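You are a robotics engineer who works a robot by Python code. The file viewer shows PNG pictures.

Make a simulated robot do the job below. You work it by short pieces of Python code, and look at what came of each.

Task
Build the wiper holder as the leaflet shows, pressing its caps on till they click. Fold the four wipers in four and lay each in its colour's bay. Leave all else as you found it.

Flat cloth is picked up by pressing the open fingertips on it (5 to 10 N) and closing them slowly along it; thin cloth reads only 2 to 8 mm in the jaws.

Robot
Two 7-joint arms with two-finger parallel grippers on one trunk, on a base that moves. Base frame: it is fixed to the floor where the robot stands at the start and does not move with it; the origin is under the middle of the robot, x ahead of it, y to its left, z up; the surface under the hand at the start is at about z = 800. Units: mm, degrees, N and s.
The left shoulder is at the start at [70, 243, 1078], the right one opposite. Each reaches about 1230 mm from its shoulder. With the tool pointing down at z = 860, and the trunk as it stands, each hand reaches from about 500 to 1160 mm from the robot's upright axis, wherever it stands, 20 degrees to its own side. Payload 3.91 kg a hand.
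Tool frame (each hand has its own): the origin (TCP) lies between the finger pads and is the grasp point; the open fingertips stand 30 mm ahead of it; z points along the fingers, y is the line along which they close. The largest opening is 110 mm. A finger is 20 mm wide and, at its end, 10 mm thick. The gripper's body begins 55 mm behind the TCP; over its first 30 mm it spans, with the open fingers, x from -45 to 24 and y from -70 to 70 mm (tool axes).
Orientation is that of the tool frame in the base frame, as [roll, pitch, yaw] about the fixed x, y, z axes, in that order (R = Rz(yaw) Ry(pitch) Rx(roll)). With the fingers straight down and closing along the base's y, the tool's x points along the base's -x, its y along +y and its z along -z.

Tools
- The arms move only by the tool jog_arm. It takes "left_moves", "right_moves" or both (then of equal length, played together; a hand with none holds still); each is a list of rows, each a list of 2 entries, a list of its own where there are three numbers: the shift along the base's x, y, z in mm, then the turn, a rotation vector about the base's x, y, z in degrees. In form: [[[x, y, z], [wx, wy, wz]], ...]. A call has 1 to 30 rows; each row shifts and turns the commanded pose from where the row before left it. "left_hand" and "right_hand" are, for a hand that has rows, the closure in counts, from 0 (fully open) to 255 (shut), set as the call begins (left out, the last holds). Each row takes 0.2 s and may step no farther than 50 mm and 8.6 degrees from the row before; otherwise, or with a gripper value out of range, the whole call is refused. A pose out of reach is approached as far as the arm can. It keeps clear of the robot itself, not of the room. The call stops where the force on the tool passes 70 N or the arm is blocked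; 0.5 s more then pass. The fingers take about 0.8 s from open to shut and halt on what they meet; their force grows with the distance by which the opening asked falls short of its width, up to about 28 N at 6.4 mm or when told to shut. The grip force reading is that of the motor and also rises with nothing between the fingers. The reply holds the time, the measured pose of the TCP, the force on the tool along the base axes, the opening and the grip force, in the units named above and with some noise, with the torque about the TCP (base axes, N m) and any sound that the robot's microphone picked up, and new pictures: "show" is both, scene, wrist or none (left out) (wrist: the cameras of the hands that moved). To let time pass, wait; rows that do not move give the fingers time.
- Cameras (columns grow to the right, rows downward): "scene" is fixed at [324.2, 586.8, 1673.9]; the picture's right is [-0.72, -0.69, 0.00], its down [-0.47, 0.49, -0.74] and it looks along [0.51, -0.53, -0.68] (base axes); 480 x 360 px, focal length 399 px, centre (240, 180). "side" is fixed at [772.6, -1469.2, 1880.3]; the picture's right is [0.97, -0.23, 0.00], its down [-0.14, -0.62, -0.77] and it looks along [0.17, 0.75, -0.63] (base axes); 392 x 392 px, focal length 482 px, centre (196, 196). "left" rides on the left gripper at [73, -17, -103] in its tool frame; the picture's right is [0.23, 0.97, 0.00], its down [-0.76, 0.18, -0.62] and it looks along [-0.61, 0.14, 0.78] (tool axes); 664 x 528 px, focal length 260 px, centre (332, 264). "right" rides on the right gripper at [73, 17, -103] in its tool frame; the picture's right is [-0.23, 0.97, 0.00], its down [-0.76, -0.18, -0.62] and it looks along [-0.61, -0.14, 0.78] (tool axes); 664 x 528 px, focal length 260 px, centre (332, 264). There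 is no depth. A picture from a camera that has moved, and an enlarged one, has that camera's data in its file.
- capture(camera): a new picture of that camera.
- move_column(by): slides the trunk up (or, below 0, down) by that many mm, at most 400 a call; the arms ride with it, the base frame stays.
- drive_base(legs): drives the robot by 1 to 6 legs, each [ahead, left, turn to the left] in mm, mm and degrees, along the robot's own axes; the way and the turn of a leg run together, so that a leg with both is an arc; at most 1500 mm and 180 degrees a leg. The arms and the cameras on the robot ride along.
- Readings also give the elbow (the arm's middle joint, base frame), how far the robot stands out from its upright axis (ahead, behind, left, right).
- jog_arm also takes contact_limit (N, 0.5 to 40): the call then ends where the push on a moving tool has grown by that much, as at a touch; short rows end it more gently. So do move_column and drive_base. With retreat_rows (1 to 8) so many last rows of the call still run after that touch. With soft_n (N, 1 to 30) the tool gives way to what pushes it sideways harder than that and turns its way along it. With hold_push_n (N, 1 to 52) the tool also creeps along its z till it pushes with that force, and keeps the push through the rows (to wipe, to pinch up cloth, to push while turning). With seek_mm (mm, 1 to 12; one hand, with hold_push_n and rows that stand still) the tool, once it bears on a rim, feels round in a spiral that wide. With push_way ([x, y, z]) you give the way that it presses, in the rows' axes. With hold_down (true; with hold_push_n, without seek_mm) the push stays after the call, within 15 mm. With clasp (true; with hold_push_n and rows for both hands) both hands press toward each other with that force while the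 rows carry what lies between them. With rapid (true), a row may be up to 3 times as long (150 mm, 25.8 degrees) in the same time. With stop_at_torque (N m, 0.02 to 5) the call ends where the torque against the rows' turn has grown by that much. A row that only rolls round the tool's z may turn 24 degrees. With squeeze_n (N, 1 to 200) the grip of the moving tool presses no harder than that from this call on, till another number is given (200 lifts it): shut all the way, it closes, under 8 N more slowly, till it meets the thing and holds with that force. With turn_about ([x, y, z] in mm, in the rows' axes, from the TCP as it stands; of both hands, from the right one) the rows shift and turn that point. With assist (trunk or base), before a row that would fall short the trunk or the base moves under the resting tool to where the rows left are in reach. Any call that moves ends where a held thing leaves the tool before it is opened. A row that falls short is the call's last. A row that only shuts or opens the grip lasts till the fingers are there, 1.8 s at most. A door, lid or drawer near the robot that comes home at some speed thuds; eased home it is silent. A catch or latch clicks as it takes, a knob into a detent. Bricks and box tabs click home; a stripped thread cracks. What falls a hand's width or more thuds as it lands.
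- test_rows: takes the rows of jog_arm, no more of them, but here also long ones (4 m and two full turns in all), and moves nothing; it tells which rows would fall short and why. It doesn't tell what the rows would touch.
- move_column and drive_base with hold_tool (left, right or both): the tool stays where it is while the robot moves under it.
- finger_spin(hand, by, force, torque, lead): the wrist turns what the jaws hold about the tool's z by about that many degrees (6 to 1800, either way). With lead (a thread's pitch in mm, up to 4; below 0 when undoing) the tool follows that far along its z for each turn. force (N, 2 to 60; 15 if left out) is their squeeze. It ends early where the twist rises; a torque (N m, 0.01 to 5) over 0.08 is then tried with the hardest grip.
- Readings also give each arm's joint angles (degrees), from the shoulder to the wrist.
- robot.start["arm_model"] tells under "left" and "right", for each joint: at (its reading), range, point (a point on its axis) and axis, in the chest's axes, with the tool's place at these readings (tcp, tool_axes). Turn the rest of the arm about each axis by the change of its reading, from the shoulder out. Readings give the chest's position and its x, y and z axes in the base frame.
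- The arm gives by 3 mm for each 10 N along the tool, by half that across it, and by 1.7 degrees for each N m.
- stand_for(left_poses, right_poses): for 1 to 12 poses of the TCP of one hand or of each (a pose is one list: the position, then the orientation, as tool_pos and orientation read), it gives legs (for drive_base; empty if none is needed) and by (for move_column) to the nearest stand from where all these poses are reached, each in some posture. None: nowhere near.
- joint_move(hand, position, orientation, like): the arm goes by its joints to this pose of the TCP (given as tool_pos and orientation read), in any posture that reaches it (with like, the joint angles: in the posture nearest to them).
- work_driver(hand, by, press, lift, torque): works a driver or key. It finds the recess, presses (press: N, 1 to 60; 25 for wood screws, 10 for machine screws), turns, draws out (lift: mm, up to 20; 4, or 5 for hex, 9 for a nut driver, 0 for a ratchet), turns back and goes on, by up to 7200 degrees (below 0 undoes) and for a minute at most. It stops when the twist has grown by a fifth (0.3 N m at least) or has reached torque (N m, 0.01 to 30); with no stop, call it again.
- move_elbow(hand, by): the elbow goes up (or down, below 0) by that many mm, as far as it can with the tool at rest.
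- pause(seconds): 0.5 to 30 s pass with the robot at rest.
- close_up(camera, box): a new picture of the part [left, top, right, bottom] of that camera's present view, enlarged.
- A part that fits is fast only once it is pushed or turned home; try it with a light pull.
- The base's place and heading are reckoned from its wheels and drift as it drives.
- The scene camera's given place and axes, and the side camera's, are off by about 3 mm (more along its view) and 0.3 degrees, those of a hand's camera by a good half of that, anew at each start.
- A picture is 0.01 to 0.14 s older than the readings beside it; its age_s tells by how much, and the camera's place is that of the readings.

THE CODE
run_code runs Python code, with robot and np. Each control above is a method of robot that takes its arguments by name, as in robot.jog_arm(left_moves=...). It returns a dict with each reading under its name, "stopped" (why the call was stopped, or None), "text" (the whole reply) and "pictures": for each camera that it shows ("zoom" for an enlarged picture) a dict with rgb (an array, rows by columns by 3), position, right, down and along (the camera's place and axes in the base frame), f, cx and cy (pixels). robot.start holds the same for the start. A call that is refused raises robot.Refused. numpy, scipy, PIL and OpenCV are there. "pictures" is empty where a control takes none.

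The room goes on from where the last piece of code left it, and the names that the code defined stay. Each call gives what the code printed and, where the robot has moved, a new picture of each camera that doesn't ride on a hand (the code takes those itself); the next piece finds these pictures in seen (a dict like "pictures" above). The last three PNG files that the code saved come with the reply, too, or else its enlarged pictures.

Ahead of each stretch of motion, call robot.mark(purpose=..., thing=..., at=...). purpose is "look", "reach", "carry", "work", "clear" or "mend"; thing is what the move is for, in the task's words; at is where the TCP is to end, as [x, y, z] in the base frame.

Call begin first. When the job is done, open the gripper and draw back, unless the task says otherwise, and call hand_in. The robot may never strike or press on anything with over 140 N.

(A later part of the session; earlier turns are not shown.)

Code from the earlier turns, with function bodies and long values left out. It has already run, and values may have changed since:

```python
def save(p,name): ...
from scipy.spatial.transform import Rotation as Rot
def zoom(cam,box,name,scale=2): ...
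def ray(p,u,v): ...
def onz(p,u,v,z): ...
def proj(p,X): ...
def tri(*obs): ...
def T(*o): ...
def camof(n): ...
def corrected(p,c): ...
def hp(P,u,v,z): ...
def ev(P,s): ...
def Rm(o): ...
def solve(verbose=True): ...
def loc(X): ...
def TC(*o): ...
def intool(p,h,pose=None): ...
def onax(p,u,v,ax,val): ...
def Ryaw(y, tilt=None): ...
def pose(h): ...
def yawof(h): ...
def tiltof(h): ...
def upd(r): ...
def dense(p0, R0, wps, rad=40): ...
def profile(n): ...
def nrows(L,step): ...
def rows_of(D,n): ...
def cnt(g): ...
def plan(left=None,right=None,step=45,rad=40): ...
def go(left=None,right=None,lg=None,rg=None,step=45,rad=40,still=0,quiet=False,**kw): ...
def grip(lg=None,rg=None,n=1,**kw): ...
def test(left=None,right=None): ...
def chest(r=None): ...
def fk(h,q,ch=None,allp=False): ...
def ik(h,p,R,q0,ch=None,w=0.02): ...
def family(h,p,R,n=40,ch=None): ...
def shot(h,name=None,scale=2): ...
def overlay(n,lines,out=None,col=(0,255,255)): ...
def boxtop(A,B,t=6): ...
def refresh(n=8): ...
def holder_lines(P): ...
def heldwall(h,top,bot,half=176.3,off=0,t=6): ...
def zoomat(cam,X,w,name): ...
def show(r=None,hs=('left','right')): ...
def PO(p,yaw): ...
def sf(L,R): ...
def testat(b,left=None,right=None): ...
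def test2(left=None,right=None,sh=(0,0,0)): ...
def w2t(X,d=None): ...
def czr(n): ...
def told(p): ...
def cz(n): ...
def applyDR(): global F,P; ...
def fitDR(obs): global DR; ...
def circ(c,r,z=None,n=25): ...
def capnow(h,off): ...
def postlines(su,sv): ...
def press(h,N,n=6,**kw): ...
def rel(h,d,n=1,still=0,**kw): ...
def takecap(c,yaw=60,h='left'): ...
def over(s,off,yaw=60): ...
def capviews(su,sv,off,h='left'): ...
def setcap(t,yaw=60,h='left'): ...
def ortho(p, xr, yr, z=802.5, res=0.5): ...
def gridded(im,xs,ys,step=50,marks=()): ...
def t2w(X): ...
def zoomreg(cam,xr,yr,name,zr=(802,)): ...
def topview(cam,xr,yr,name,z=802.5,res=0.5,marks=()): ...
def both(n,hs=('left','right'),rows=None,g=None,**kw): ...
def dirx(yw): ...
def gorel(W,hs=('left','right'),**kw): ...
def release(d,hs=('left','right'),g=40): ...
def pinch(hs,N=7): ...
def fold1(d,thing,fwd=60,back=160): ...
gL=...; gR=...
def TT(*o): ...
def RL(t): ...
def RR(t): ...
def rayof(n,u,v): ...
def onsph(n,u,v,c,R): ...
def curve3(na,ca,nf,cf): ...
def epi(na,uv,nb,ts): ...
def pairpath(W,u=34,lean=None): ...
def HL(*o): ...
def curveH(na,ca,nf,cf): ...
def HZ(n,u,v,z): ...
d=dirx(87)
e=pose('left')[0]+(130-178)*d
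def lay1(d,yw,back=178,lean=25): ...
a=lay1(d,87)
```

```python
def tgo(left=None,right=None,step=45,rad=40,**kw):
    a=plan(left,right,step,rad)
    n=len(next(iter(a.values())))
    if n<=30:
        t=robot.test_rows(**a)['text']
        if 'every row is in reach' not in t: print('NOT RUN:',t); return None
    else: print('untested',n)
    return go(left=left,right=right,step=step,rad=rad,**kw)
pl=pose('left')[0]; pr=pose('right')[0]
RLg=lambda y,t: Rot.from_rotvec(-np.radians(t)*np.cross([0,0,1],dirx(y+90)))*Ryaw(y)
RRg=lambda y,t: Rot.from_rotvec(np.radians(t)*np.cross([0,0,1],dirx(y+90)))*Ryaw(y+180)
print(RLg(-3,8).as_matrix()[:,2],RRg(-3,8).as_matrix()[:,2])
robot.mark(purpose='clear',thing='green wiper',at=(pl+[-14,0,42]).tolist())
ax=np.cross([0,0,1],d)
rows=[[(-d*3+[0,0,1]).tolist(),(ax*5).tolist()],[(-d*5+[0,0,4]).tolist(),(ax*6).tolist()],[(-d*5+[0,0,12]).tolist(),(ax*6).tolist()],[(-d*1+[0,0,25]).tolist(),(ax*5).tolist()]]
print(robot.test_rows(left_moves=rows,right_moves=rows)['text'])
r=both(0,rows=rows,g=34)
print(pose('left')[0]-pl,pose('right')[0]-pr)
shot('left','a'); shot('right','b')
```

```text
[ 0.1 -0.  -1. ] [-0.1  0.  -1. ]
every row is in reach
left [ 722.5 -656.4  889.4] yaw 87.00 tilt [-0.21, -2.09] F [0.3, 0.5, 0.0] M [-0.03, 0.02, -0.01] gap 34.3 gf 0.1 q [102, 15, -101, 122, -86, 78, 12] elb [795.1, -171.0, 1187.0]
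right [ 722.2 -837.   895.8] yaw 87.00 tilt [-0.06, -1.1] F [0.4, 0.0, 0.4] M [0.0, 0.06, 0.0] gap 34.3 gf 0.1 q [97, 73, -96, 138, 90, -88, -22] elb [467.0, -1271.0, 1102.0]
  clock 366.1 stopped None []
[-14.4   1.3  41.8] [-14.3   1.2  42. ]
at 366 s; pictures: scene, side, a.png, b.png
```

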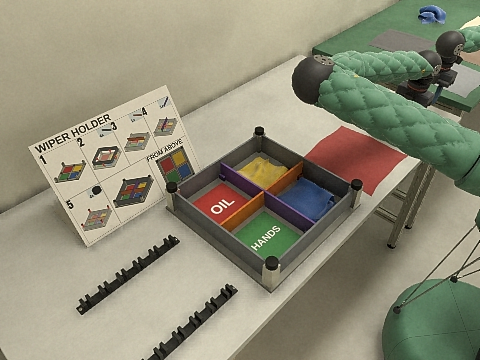

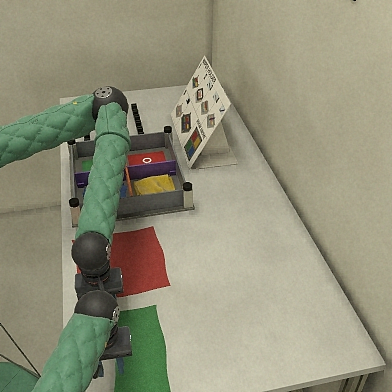

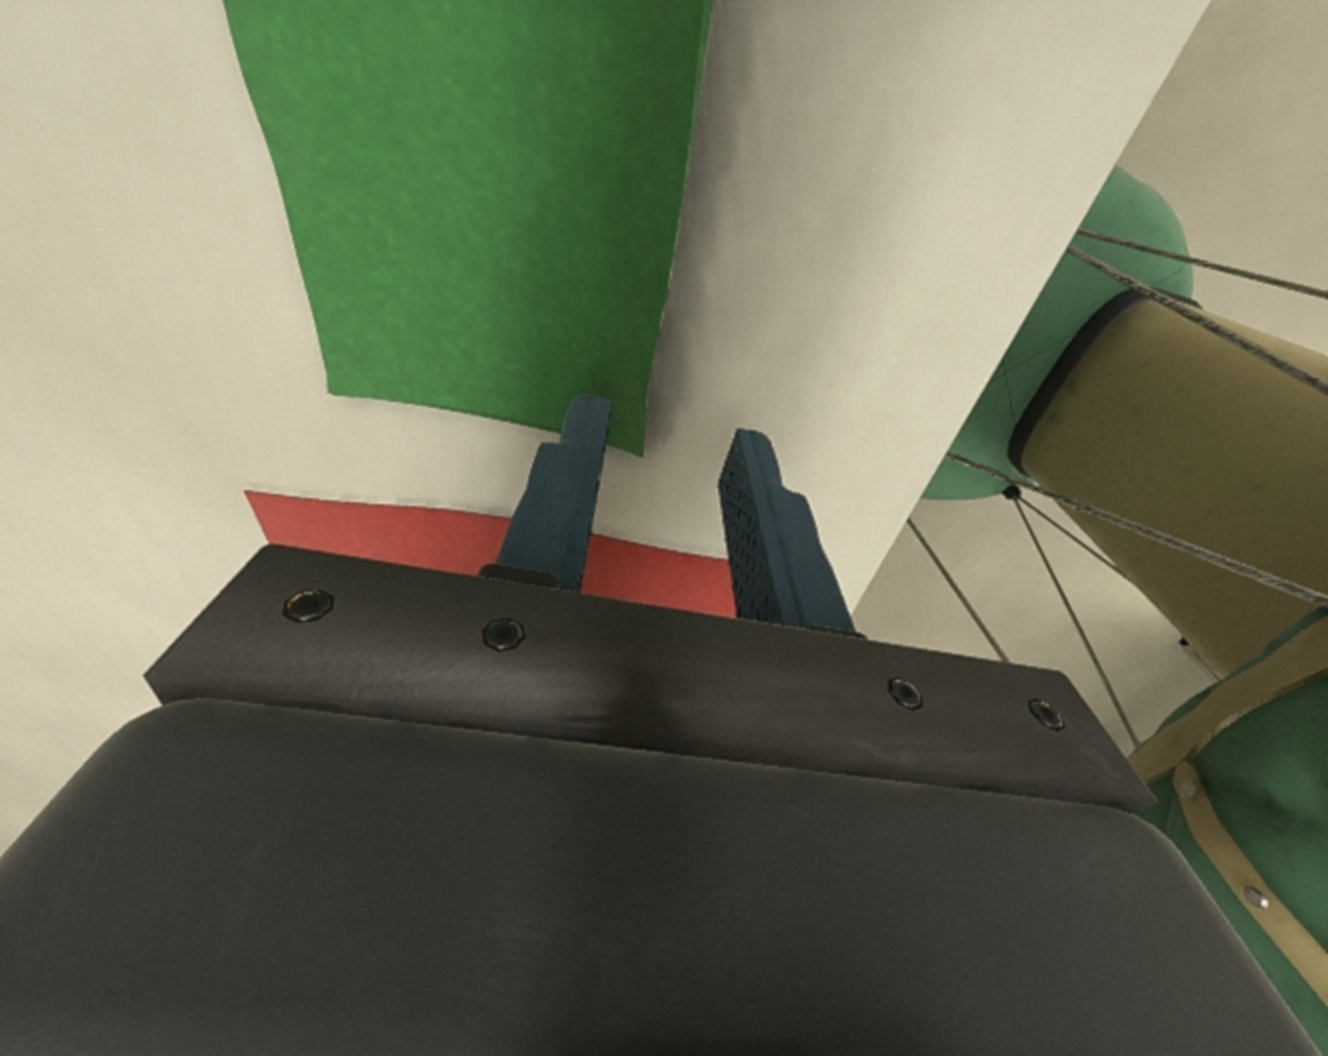

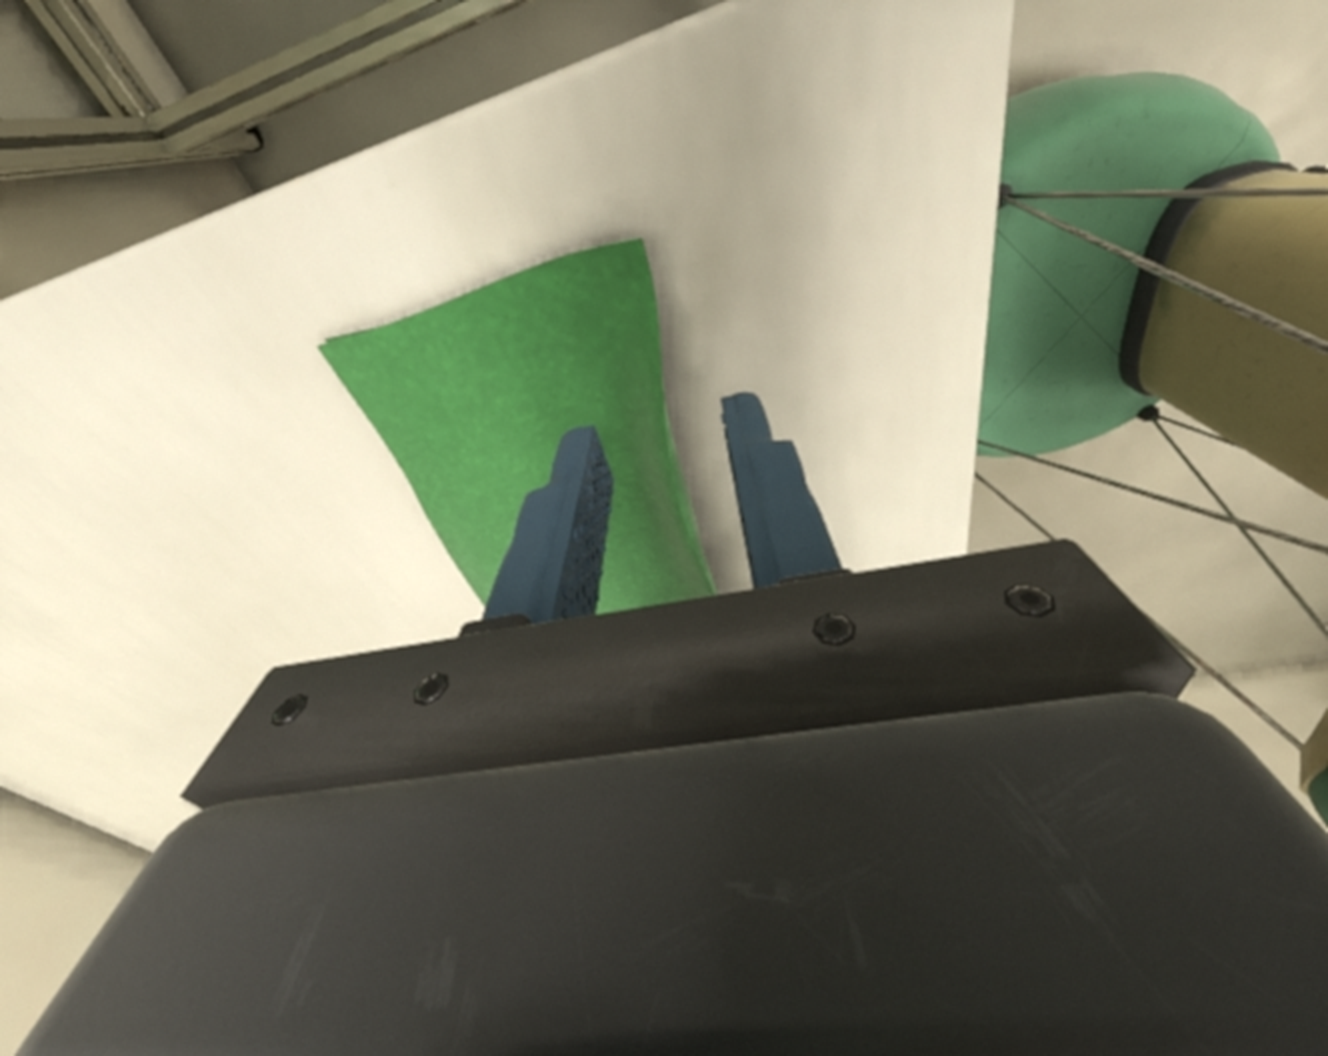

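```python
A1=onz(cz('a'),329,393,803); A2=onz(cz('a'),643,456,812); B1=onz(cz('b'),322,345,803); B2=onz(cz('b'),643,239,812)
print(A1,A2,B1,B2)
print([onz(cz('a'),643,456,z) for z in(805,820)],[onz(cz('b'),643,239,z) for z in(805,820)])
print('far edge',[onz(cz('a'),*uv,803).round() for uv in((300,260),(265,135),(225,0))],[onz(cz('b'),*uv,803).round() for uv in((400,460),(485,603))])
print('crease',[onz(cz('a'),*uv,812).round() for uv in((668,300),(692,150),(713,0))],[onz(cz('b'),*uv,812).round() for uv in((665,400),(690,510),(715,592))])
im,xs,ys=topview('side',(690,900),(-900,-600),'t',z=803,res=0.35)
```

```text
[ 854.2 -621.2  803. ] [ 728.1 -622.8  812. ] [ 846.5 -879.2  803. ] [ 717.  -880.7  812. ]
[array([ 727.9, -618.7,  805. ]), array([ 728.3, -627.5,  820. ])] [array([ 717.7, -879.6,  805. ]), array([ 716.2, -881.9,  820. ])]
far edge [array([ 854., -670.,  803.]), array([ 855., -704.,  803.]), array([ 858., -732.,  803.])] [array([ 848., -827.,  803.]), array([ 856., -734.,  803.])]
crease [array([ 729., -683.,  812.]), array([ 730., -723.,  812.]), array([ 731., -753.,  812.])] [array([ 726., -826.,  812.]), array([ 730., -772.,  812.]), array([ 730., -718.,  812.])]
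at 366 s; pictures: t.png
```

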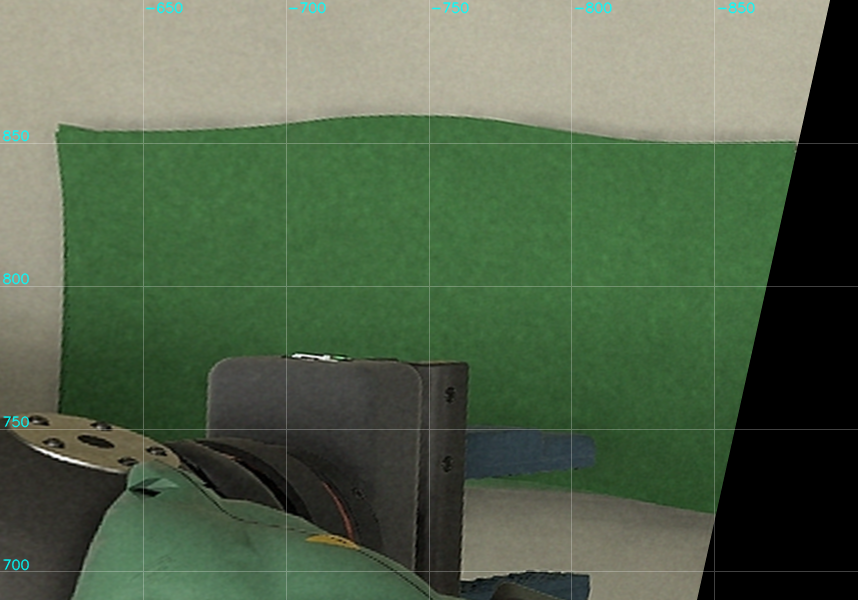

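```python
yw=-0.5; RLa=RLg(yw,4); RRa=RRg(yw,4)
tl=np.array([746.,-751.2,812]); tr=np.array([845.,-751.2,812])
pL=tl-RLa.apply([0,0,30]); pR=tr-RRa.apply([0,0,30]); print(pL,pR)
robot.mark(purpose='reach',thing='green wiper',at=(pL-[0,0,9]).tolist())
Lw=[(np.array([722,-675,895.]),Ryaw(45),30),(np.array([735,-735,885.]),RLg(4,3),25),(pL,RLa)]
Rw=[(np.array([825,-850,897.]),Ryaw(130),40),(np.array([862,-772,886.]),RRg(-5,3),25),(pR,RRa)]
r=tgo(left=Lw,right=Rw,lg=48,rg=48,step=40,still=1)
shot('left','a'); shot('right','b')
```

```text
[ 743.9 -751.2  841.9] [ 847.1 -751.2  841.9]
left [ 743.8 -751.2  841.9] yaw -0.50 tilt [-0.24, -4.19] F [0.2, 0.4, 1.0] M [-0.04, 0.0, 0.01] gap 48.3 gf 0.0 q [97, 5, -101, 112, -92, 79, -74] elb [813.0, -266.0, 1141.0]
right [ 847.4 -751.1  841.6] yaw 179.80 tilt [-0.19, 4.0] F [0.6, 0.0, 0.1] M [0.01, 0.08, 0.0] gap 48.3 gf 0.0 q [92, 55, -98, 121, 91, -86, -114] elb [617.0, -1186.0, 1091.0]
  clock 369.8 stopped None []
at 370 s; pictures: scene, side, a.png, b.png
```

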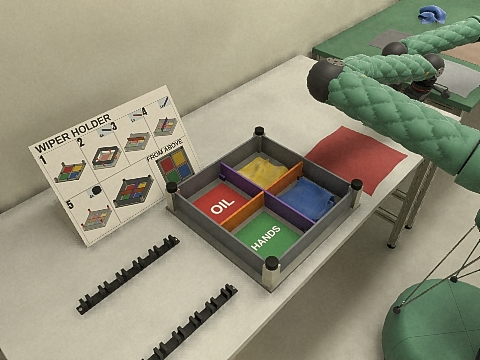

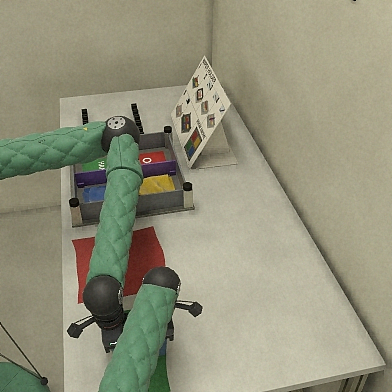

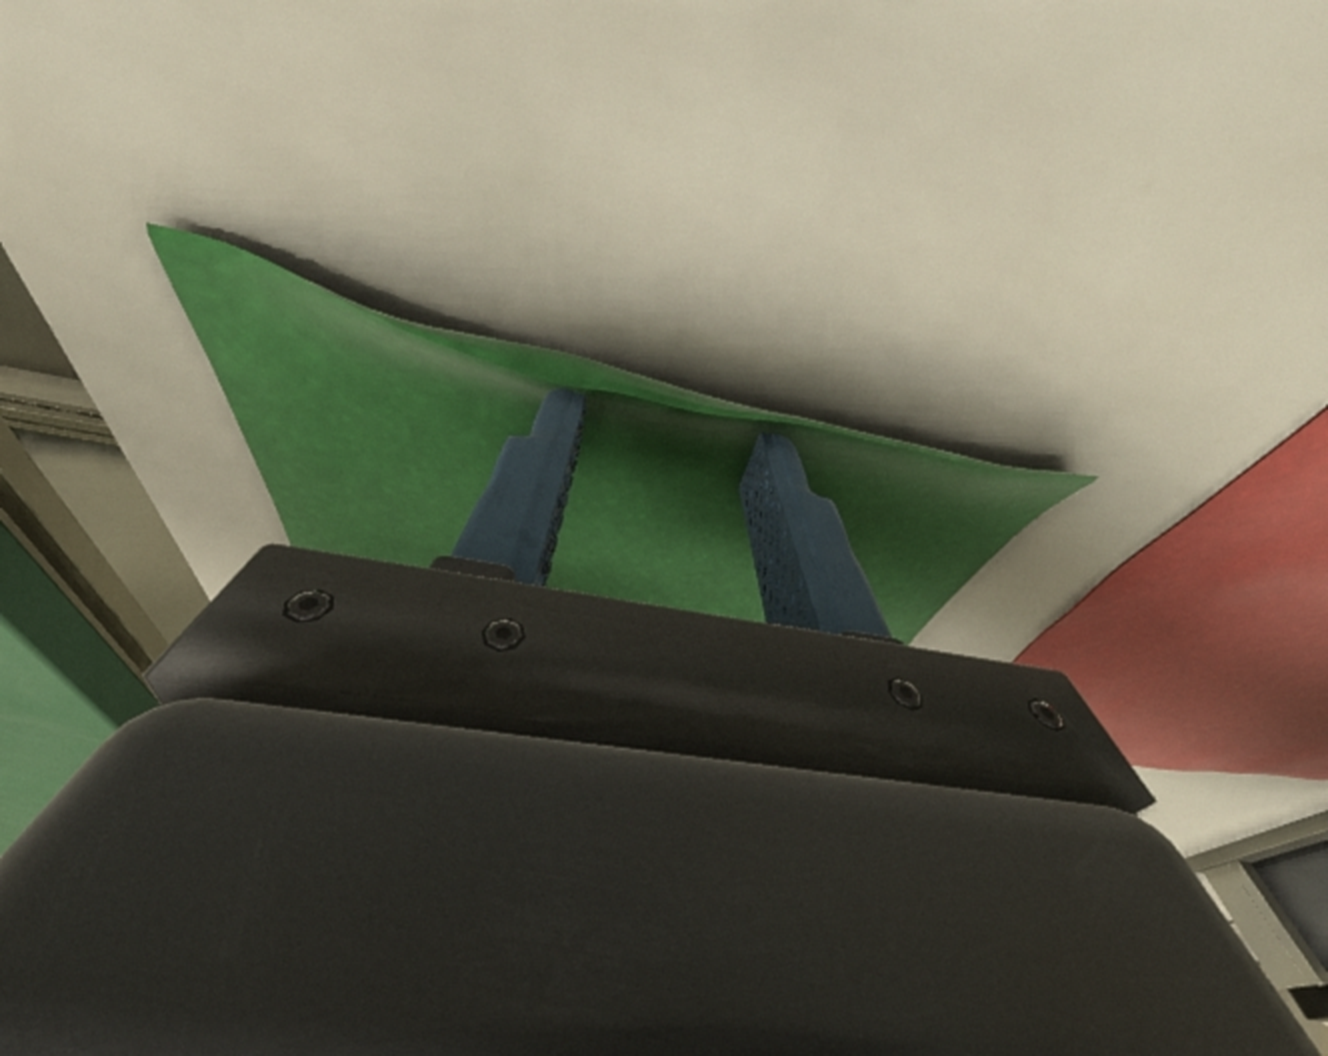

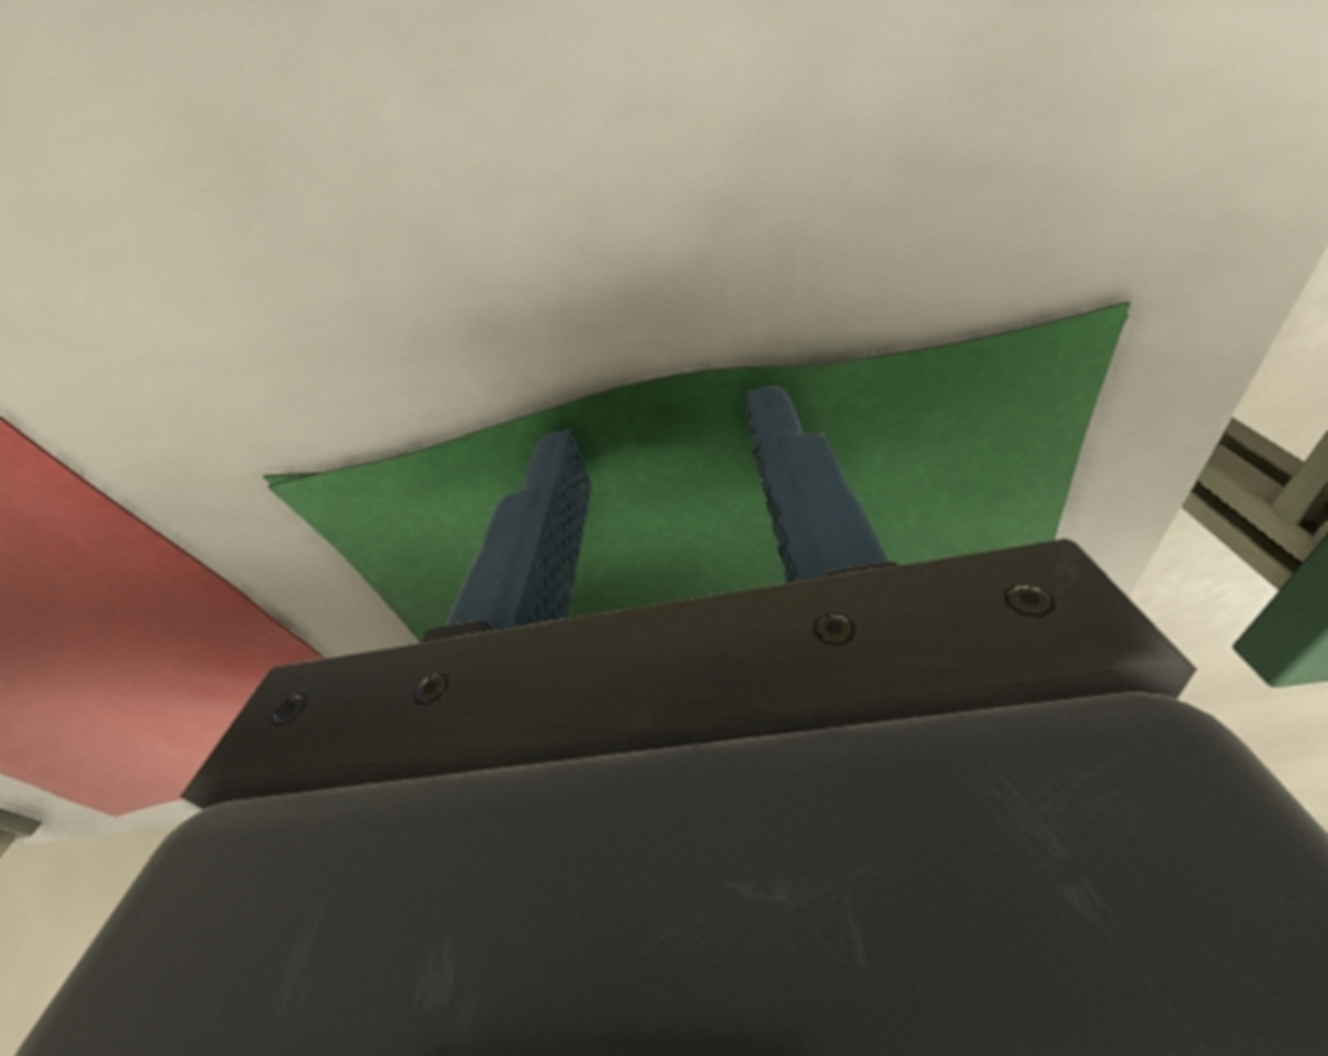

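```python
z=zoom('left',[230,140,430,290],'a0',scale=2); z['cam']='left'
robot.mark(purpose='work',thing='green wiper',at=(pose('left')[0]-[0,0,9]).tolist())
r=both(4,rows=[[[0,0,-3.5],[0,0,0]]]*2,hold_push_n=8)
z=zoom('left',[230,140,430,290],'a1',scale=2); z['cam']='left'
shot('left','a')
```

```text
left [ 744.5 -751.5  832.4] yaw -0.50 tilt [-0.23, -3.99] F [0.2, 1.0, 9.5] M [-0.02, 0.13, 0.0] gap 47.6 gf 0.1 q [96, 5, -102, 111, -93, 78, -74] elb [814.0, -267.0, 1134.0]
right [ 847.5 -751.3  832. ] yaw 179.70 tilt [-0.08, 4.0] F [-0.5, -0.3, 8.2] M [0.0, 0.11, 0.01] gap 48.3 gf 0.0 q [91, 55, -98, 121, 90, -85, -114] elb [617.0, -1186.0, 1086.0]
  clock 371.2 stopped None ['left_mean force: [0.07, 0.69, 4.56]', 'right_mean force: [0.68, -0.94, 10.07]']
at 371 s; pictures: scene, side, a0.png, a1.png, a.png
```

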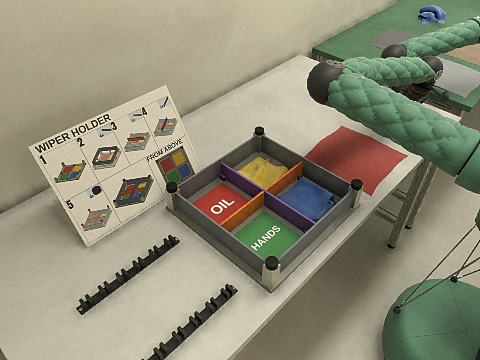

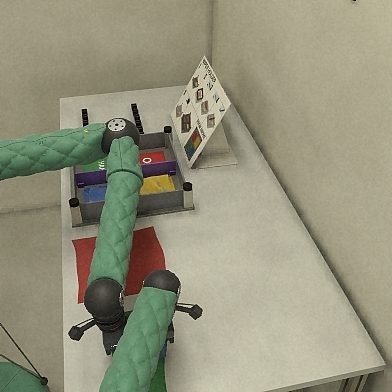

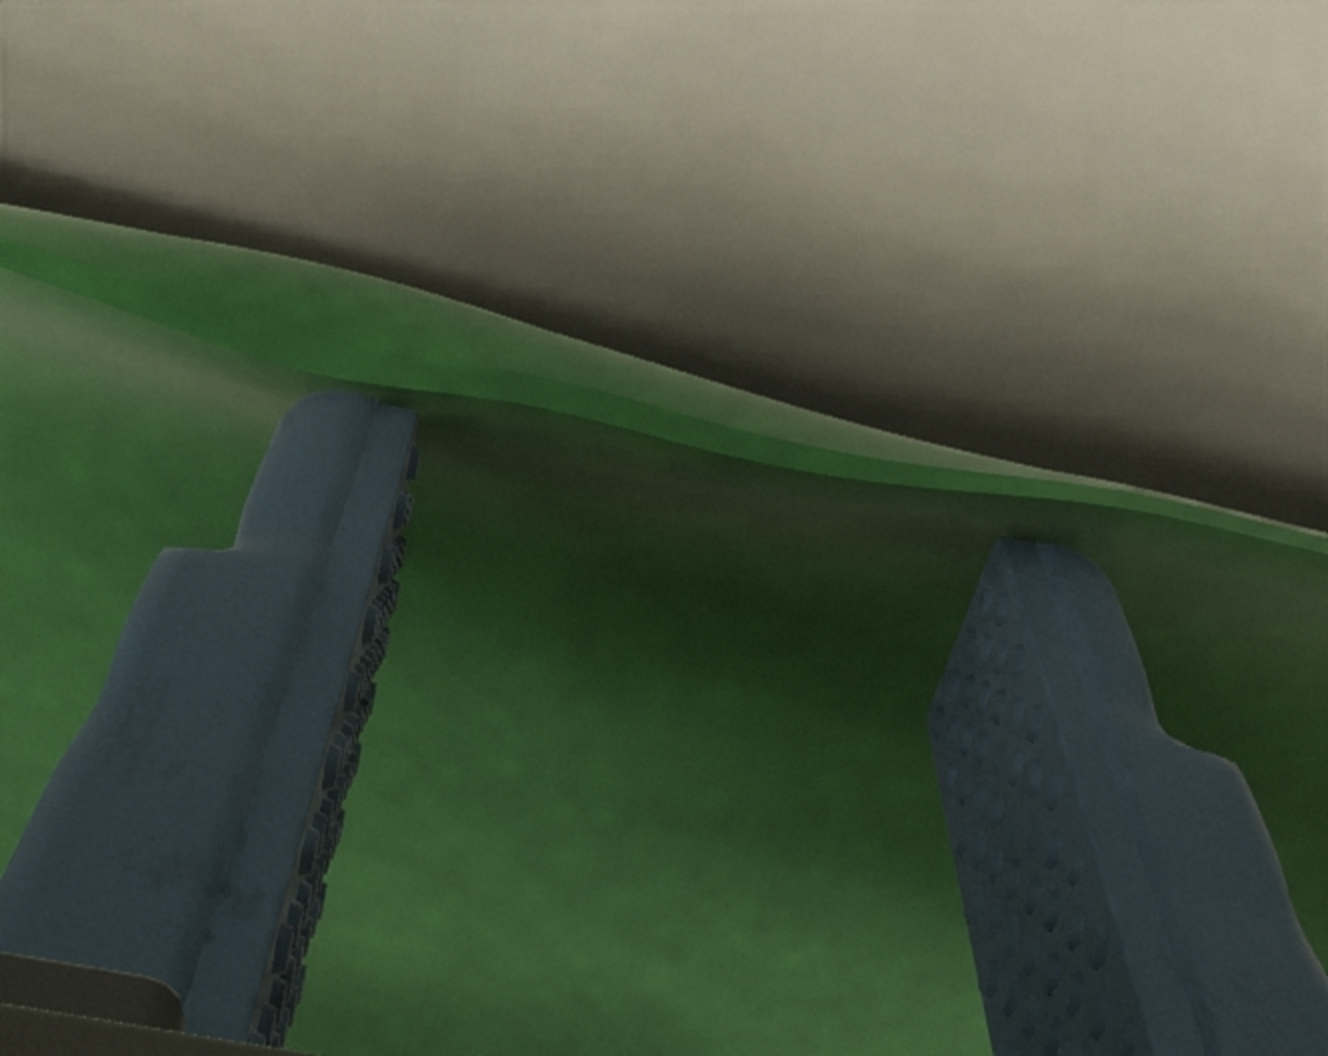

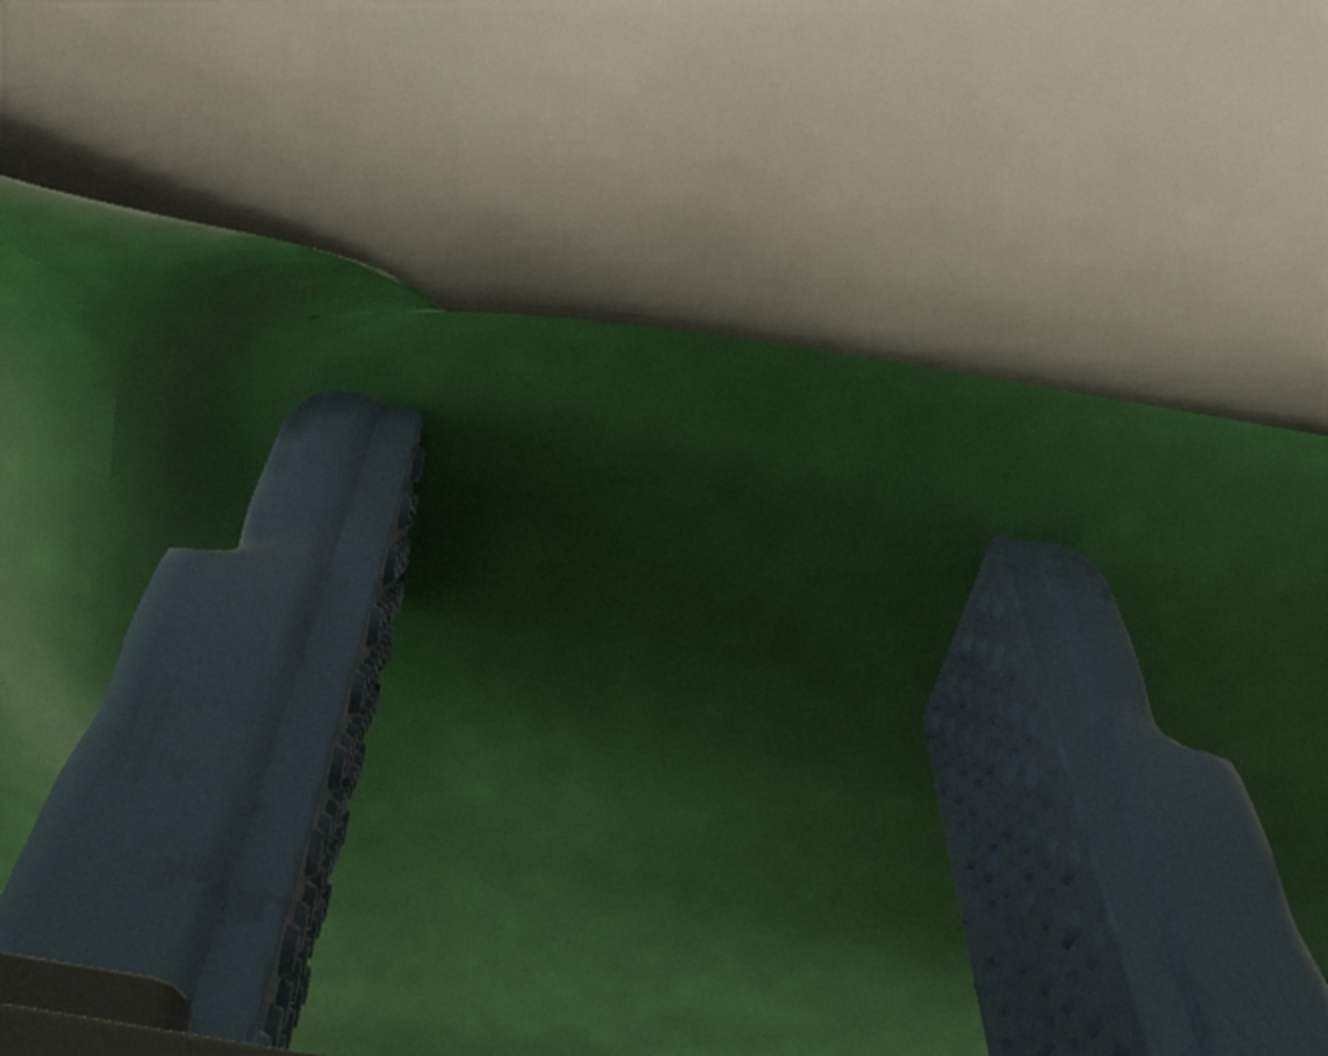

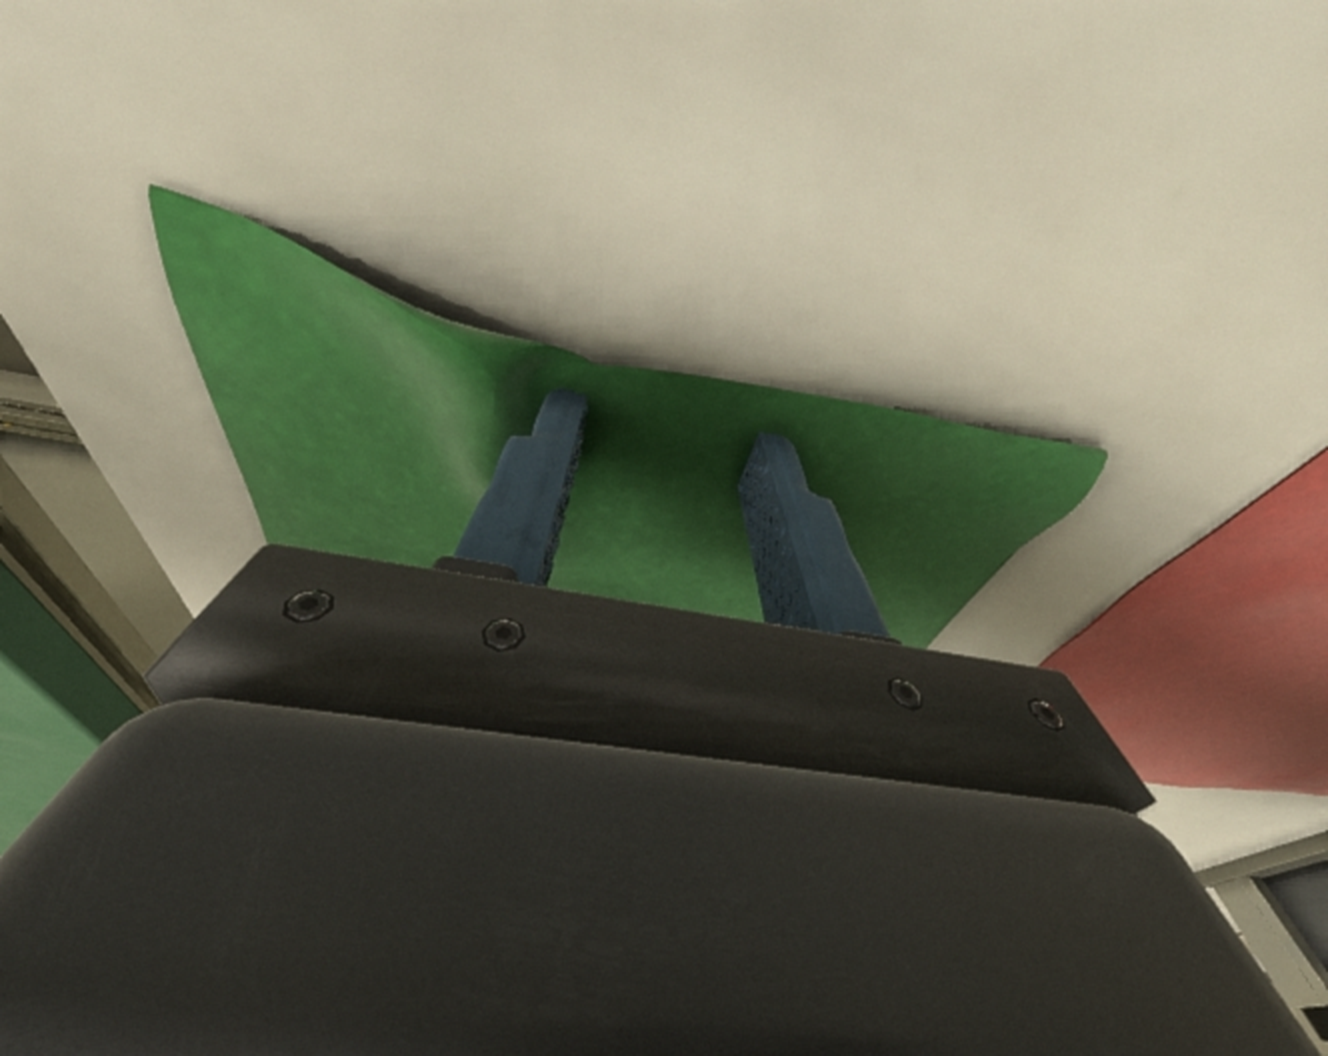

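```python
r=both(3,g=0,hold_push_n=8,squeeze_n=20)
shot('left','a'); shot('right','b'); z=zoom('right',[230,130,430,280],'b1',scale=2); z['cam']='right'
```

```text
left [ 745.  -751.6  832.4] yaw -0.40 tilt [-0.43, -3.79] F [-0.2, 1.1, 8.6] M [-0.06, 0.07, -0.01] gap 3.4 gf 16.9 q [96, 5, -101, 111, -93, 78, -74] elb [814.0, -266.0, 1133.0]
right [ 847.4 -751.3  831.9] yaw 179.60 tilt [-0.17, 4.0] F [-1.0, -0.1, 8.0] M [-0.02, 0.14, 0.01] gap 2.7 gf 17.3 q [91, 55, -98, 121, 90, -85, -114] elb [617.0, -1186.0, 1085.0]
  clock 373.8 stopped None ['left_mean force: [0.42, 0.17, 8.29]', 'right_mean force: [-0.81, 0.1, 7.87]']
at 374 s; pictures: scene, side, a.png, b.png, b1.png
```

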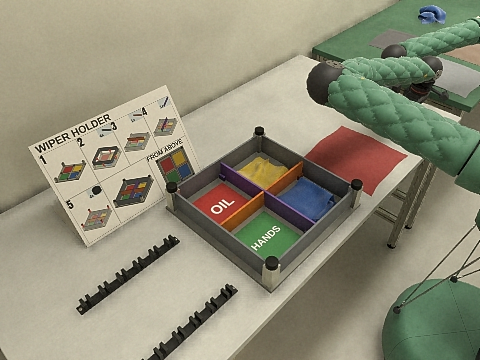

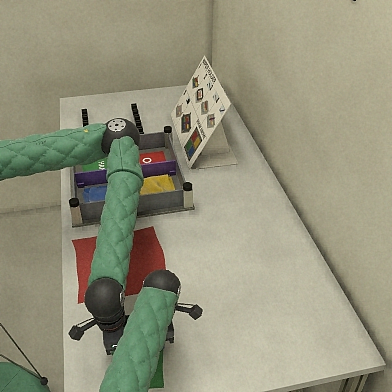

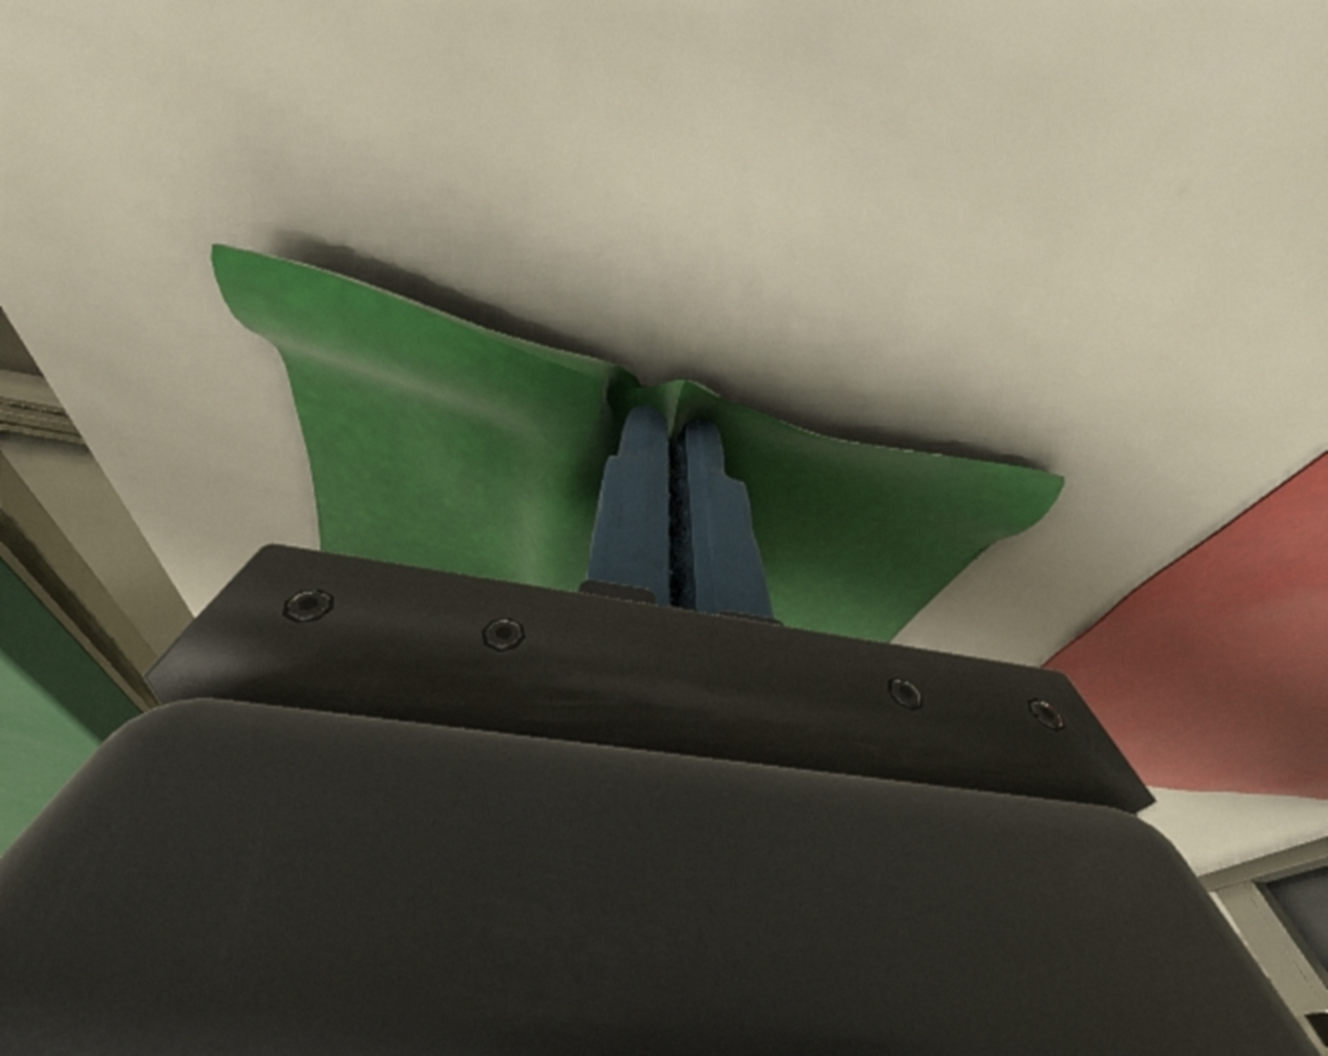

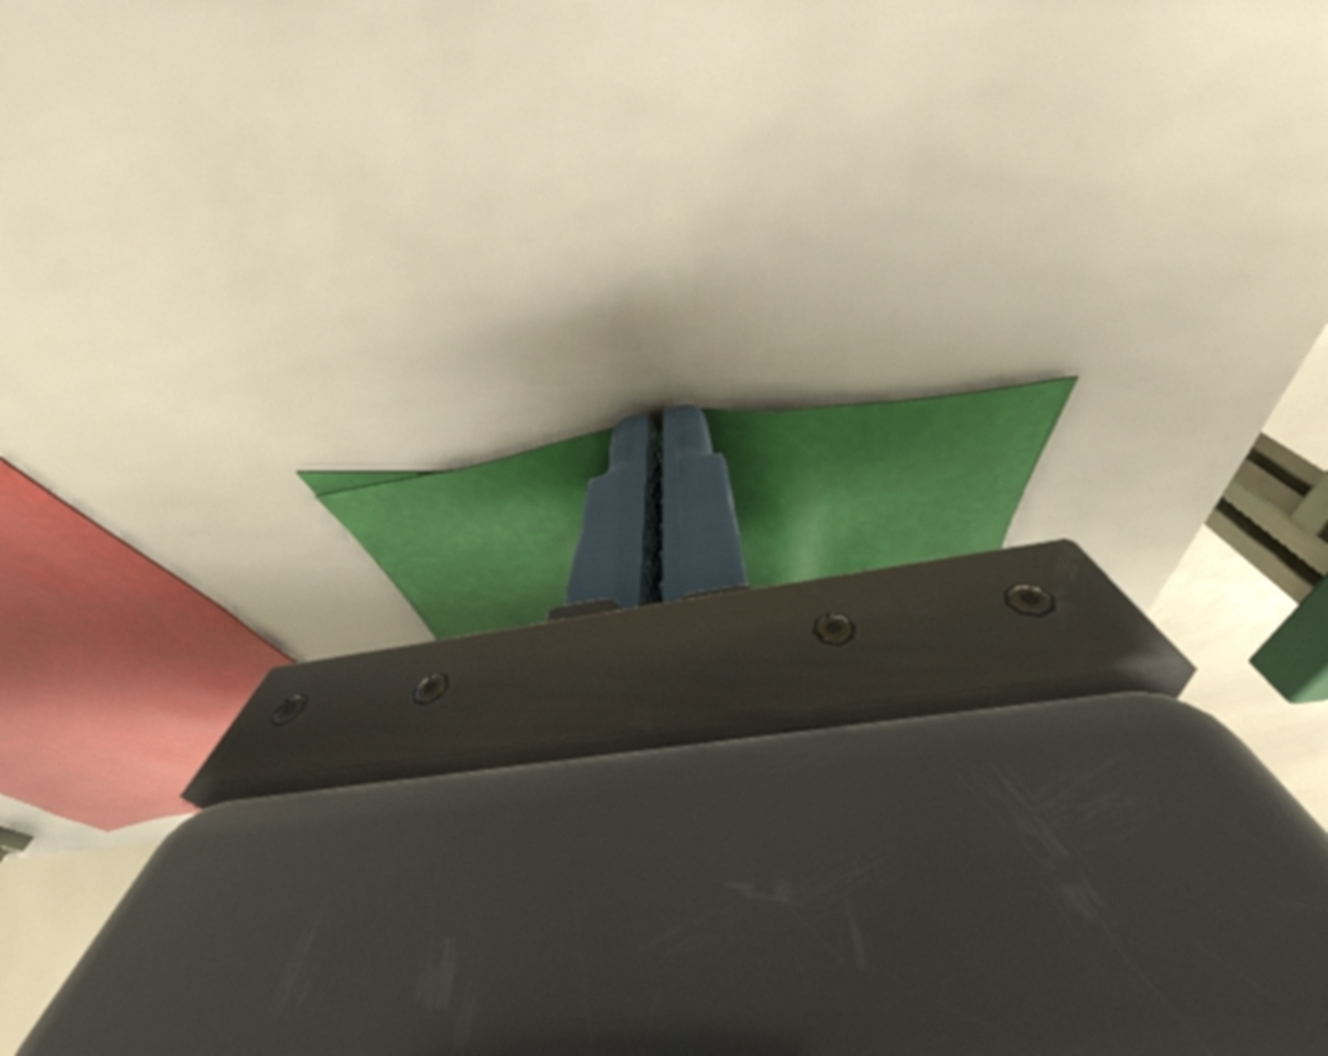

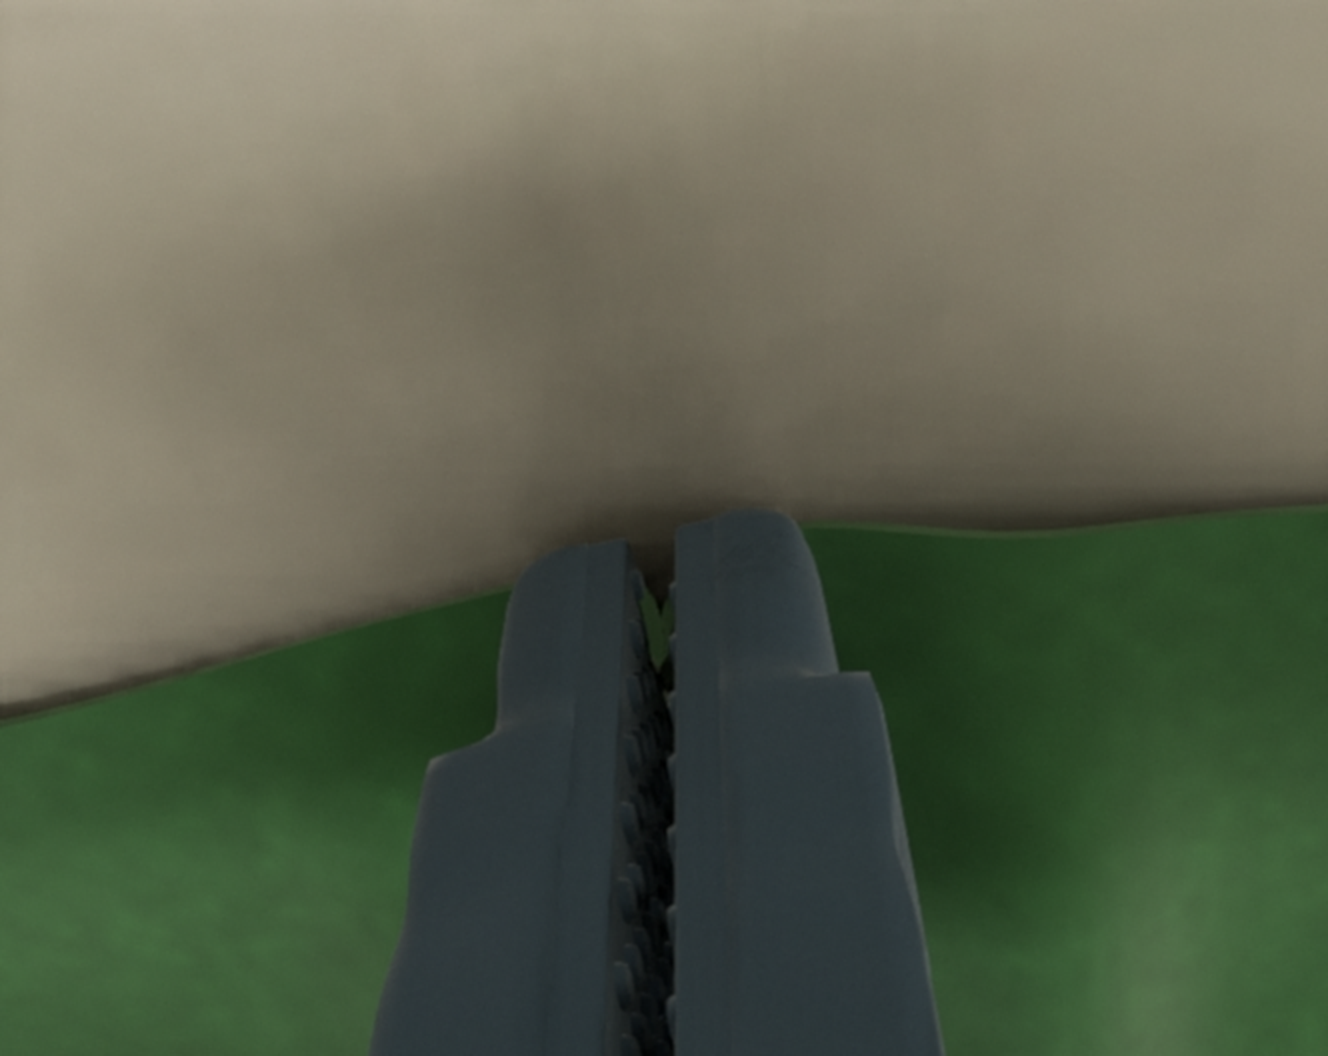

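```python
print(onz(cz('b'),298,470,802),onz(cz('b'),316,495,803),onz(cz('b'),1077,377,803))
print([onz(cz('a'),212,245,z) for z in (806,815)],[onz(cz('a'),1063,478,z) for z in (806,815)])
print(onz(cz('b'),600,430,803),onz(cz('b'),720,408,803))
pl=pose('left')[0]
robot.mark(purpose='work',thing='green wiper',at=[pl[0],pl[1]+20,1000])
r=gorel([((0,0),930,30),((0,20),1000)],step=22,still=2)
shot('left','a'); shot('right','b')
```

```text
[ 861.9 -645.   802. ] [ 852.9 -644.7  803. ] [ 837.4 -864.2  803. ]
[array([ 718. , -861.7,  806. ]), array([ 714.2, -854.9,  815. ])] [array([ 729. , -637.8,  806. ]), array([ 724.4, -647.3,  815. ])]
[ 853.3 -736.3  803. ] [ 851.8 -770.3  803. ]
left [ 745.1 -731.4  997.1] yaw -0.40 tilt [-0.43, -3.89] F [0.2, 0.3, 0.1] M [-0.02, 0.01, -0.02] gap 2.9 gf 15.8 q [105, 9, -91, 112, -80, 86, -77] elb [796.0, -232.0, 1223.0]
right [ 846.9 -731.2  997.6] yaw 179.60 tilt [-0.17, 3.9] F [0.4, 0.2, 0.2] M [-0.03, 0.05, 0.0] gap 2.7 gf 16.3 q [102, 53, -91, 120, 103, -96, -112] elb [625.0, -1173.0, 1153.0]
  clock 376.7 stopped None ['left_mean force: [0.16, 0.29, 0.13]', 'right_mean force: [0.25, 0.28, 0.32]']
at 377 s; pictures: scene, side, a.png, b.png
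```

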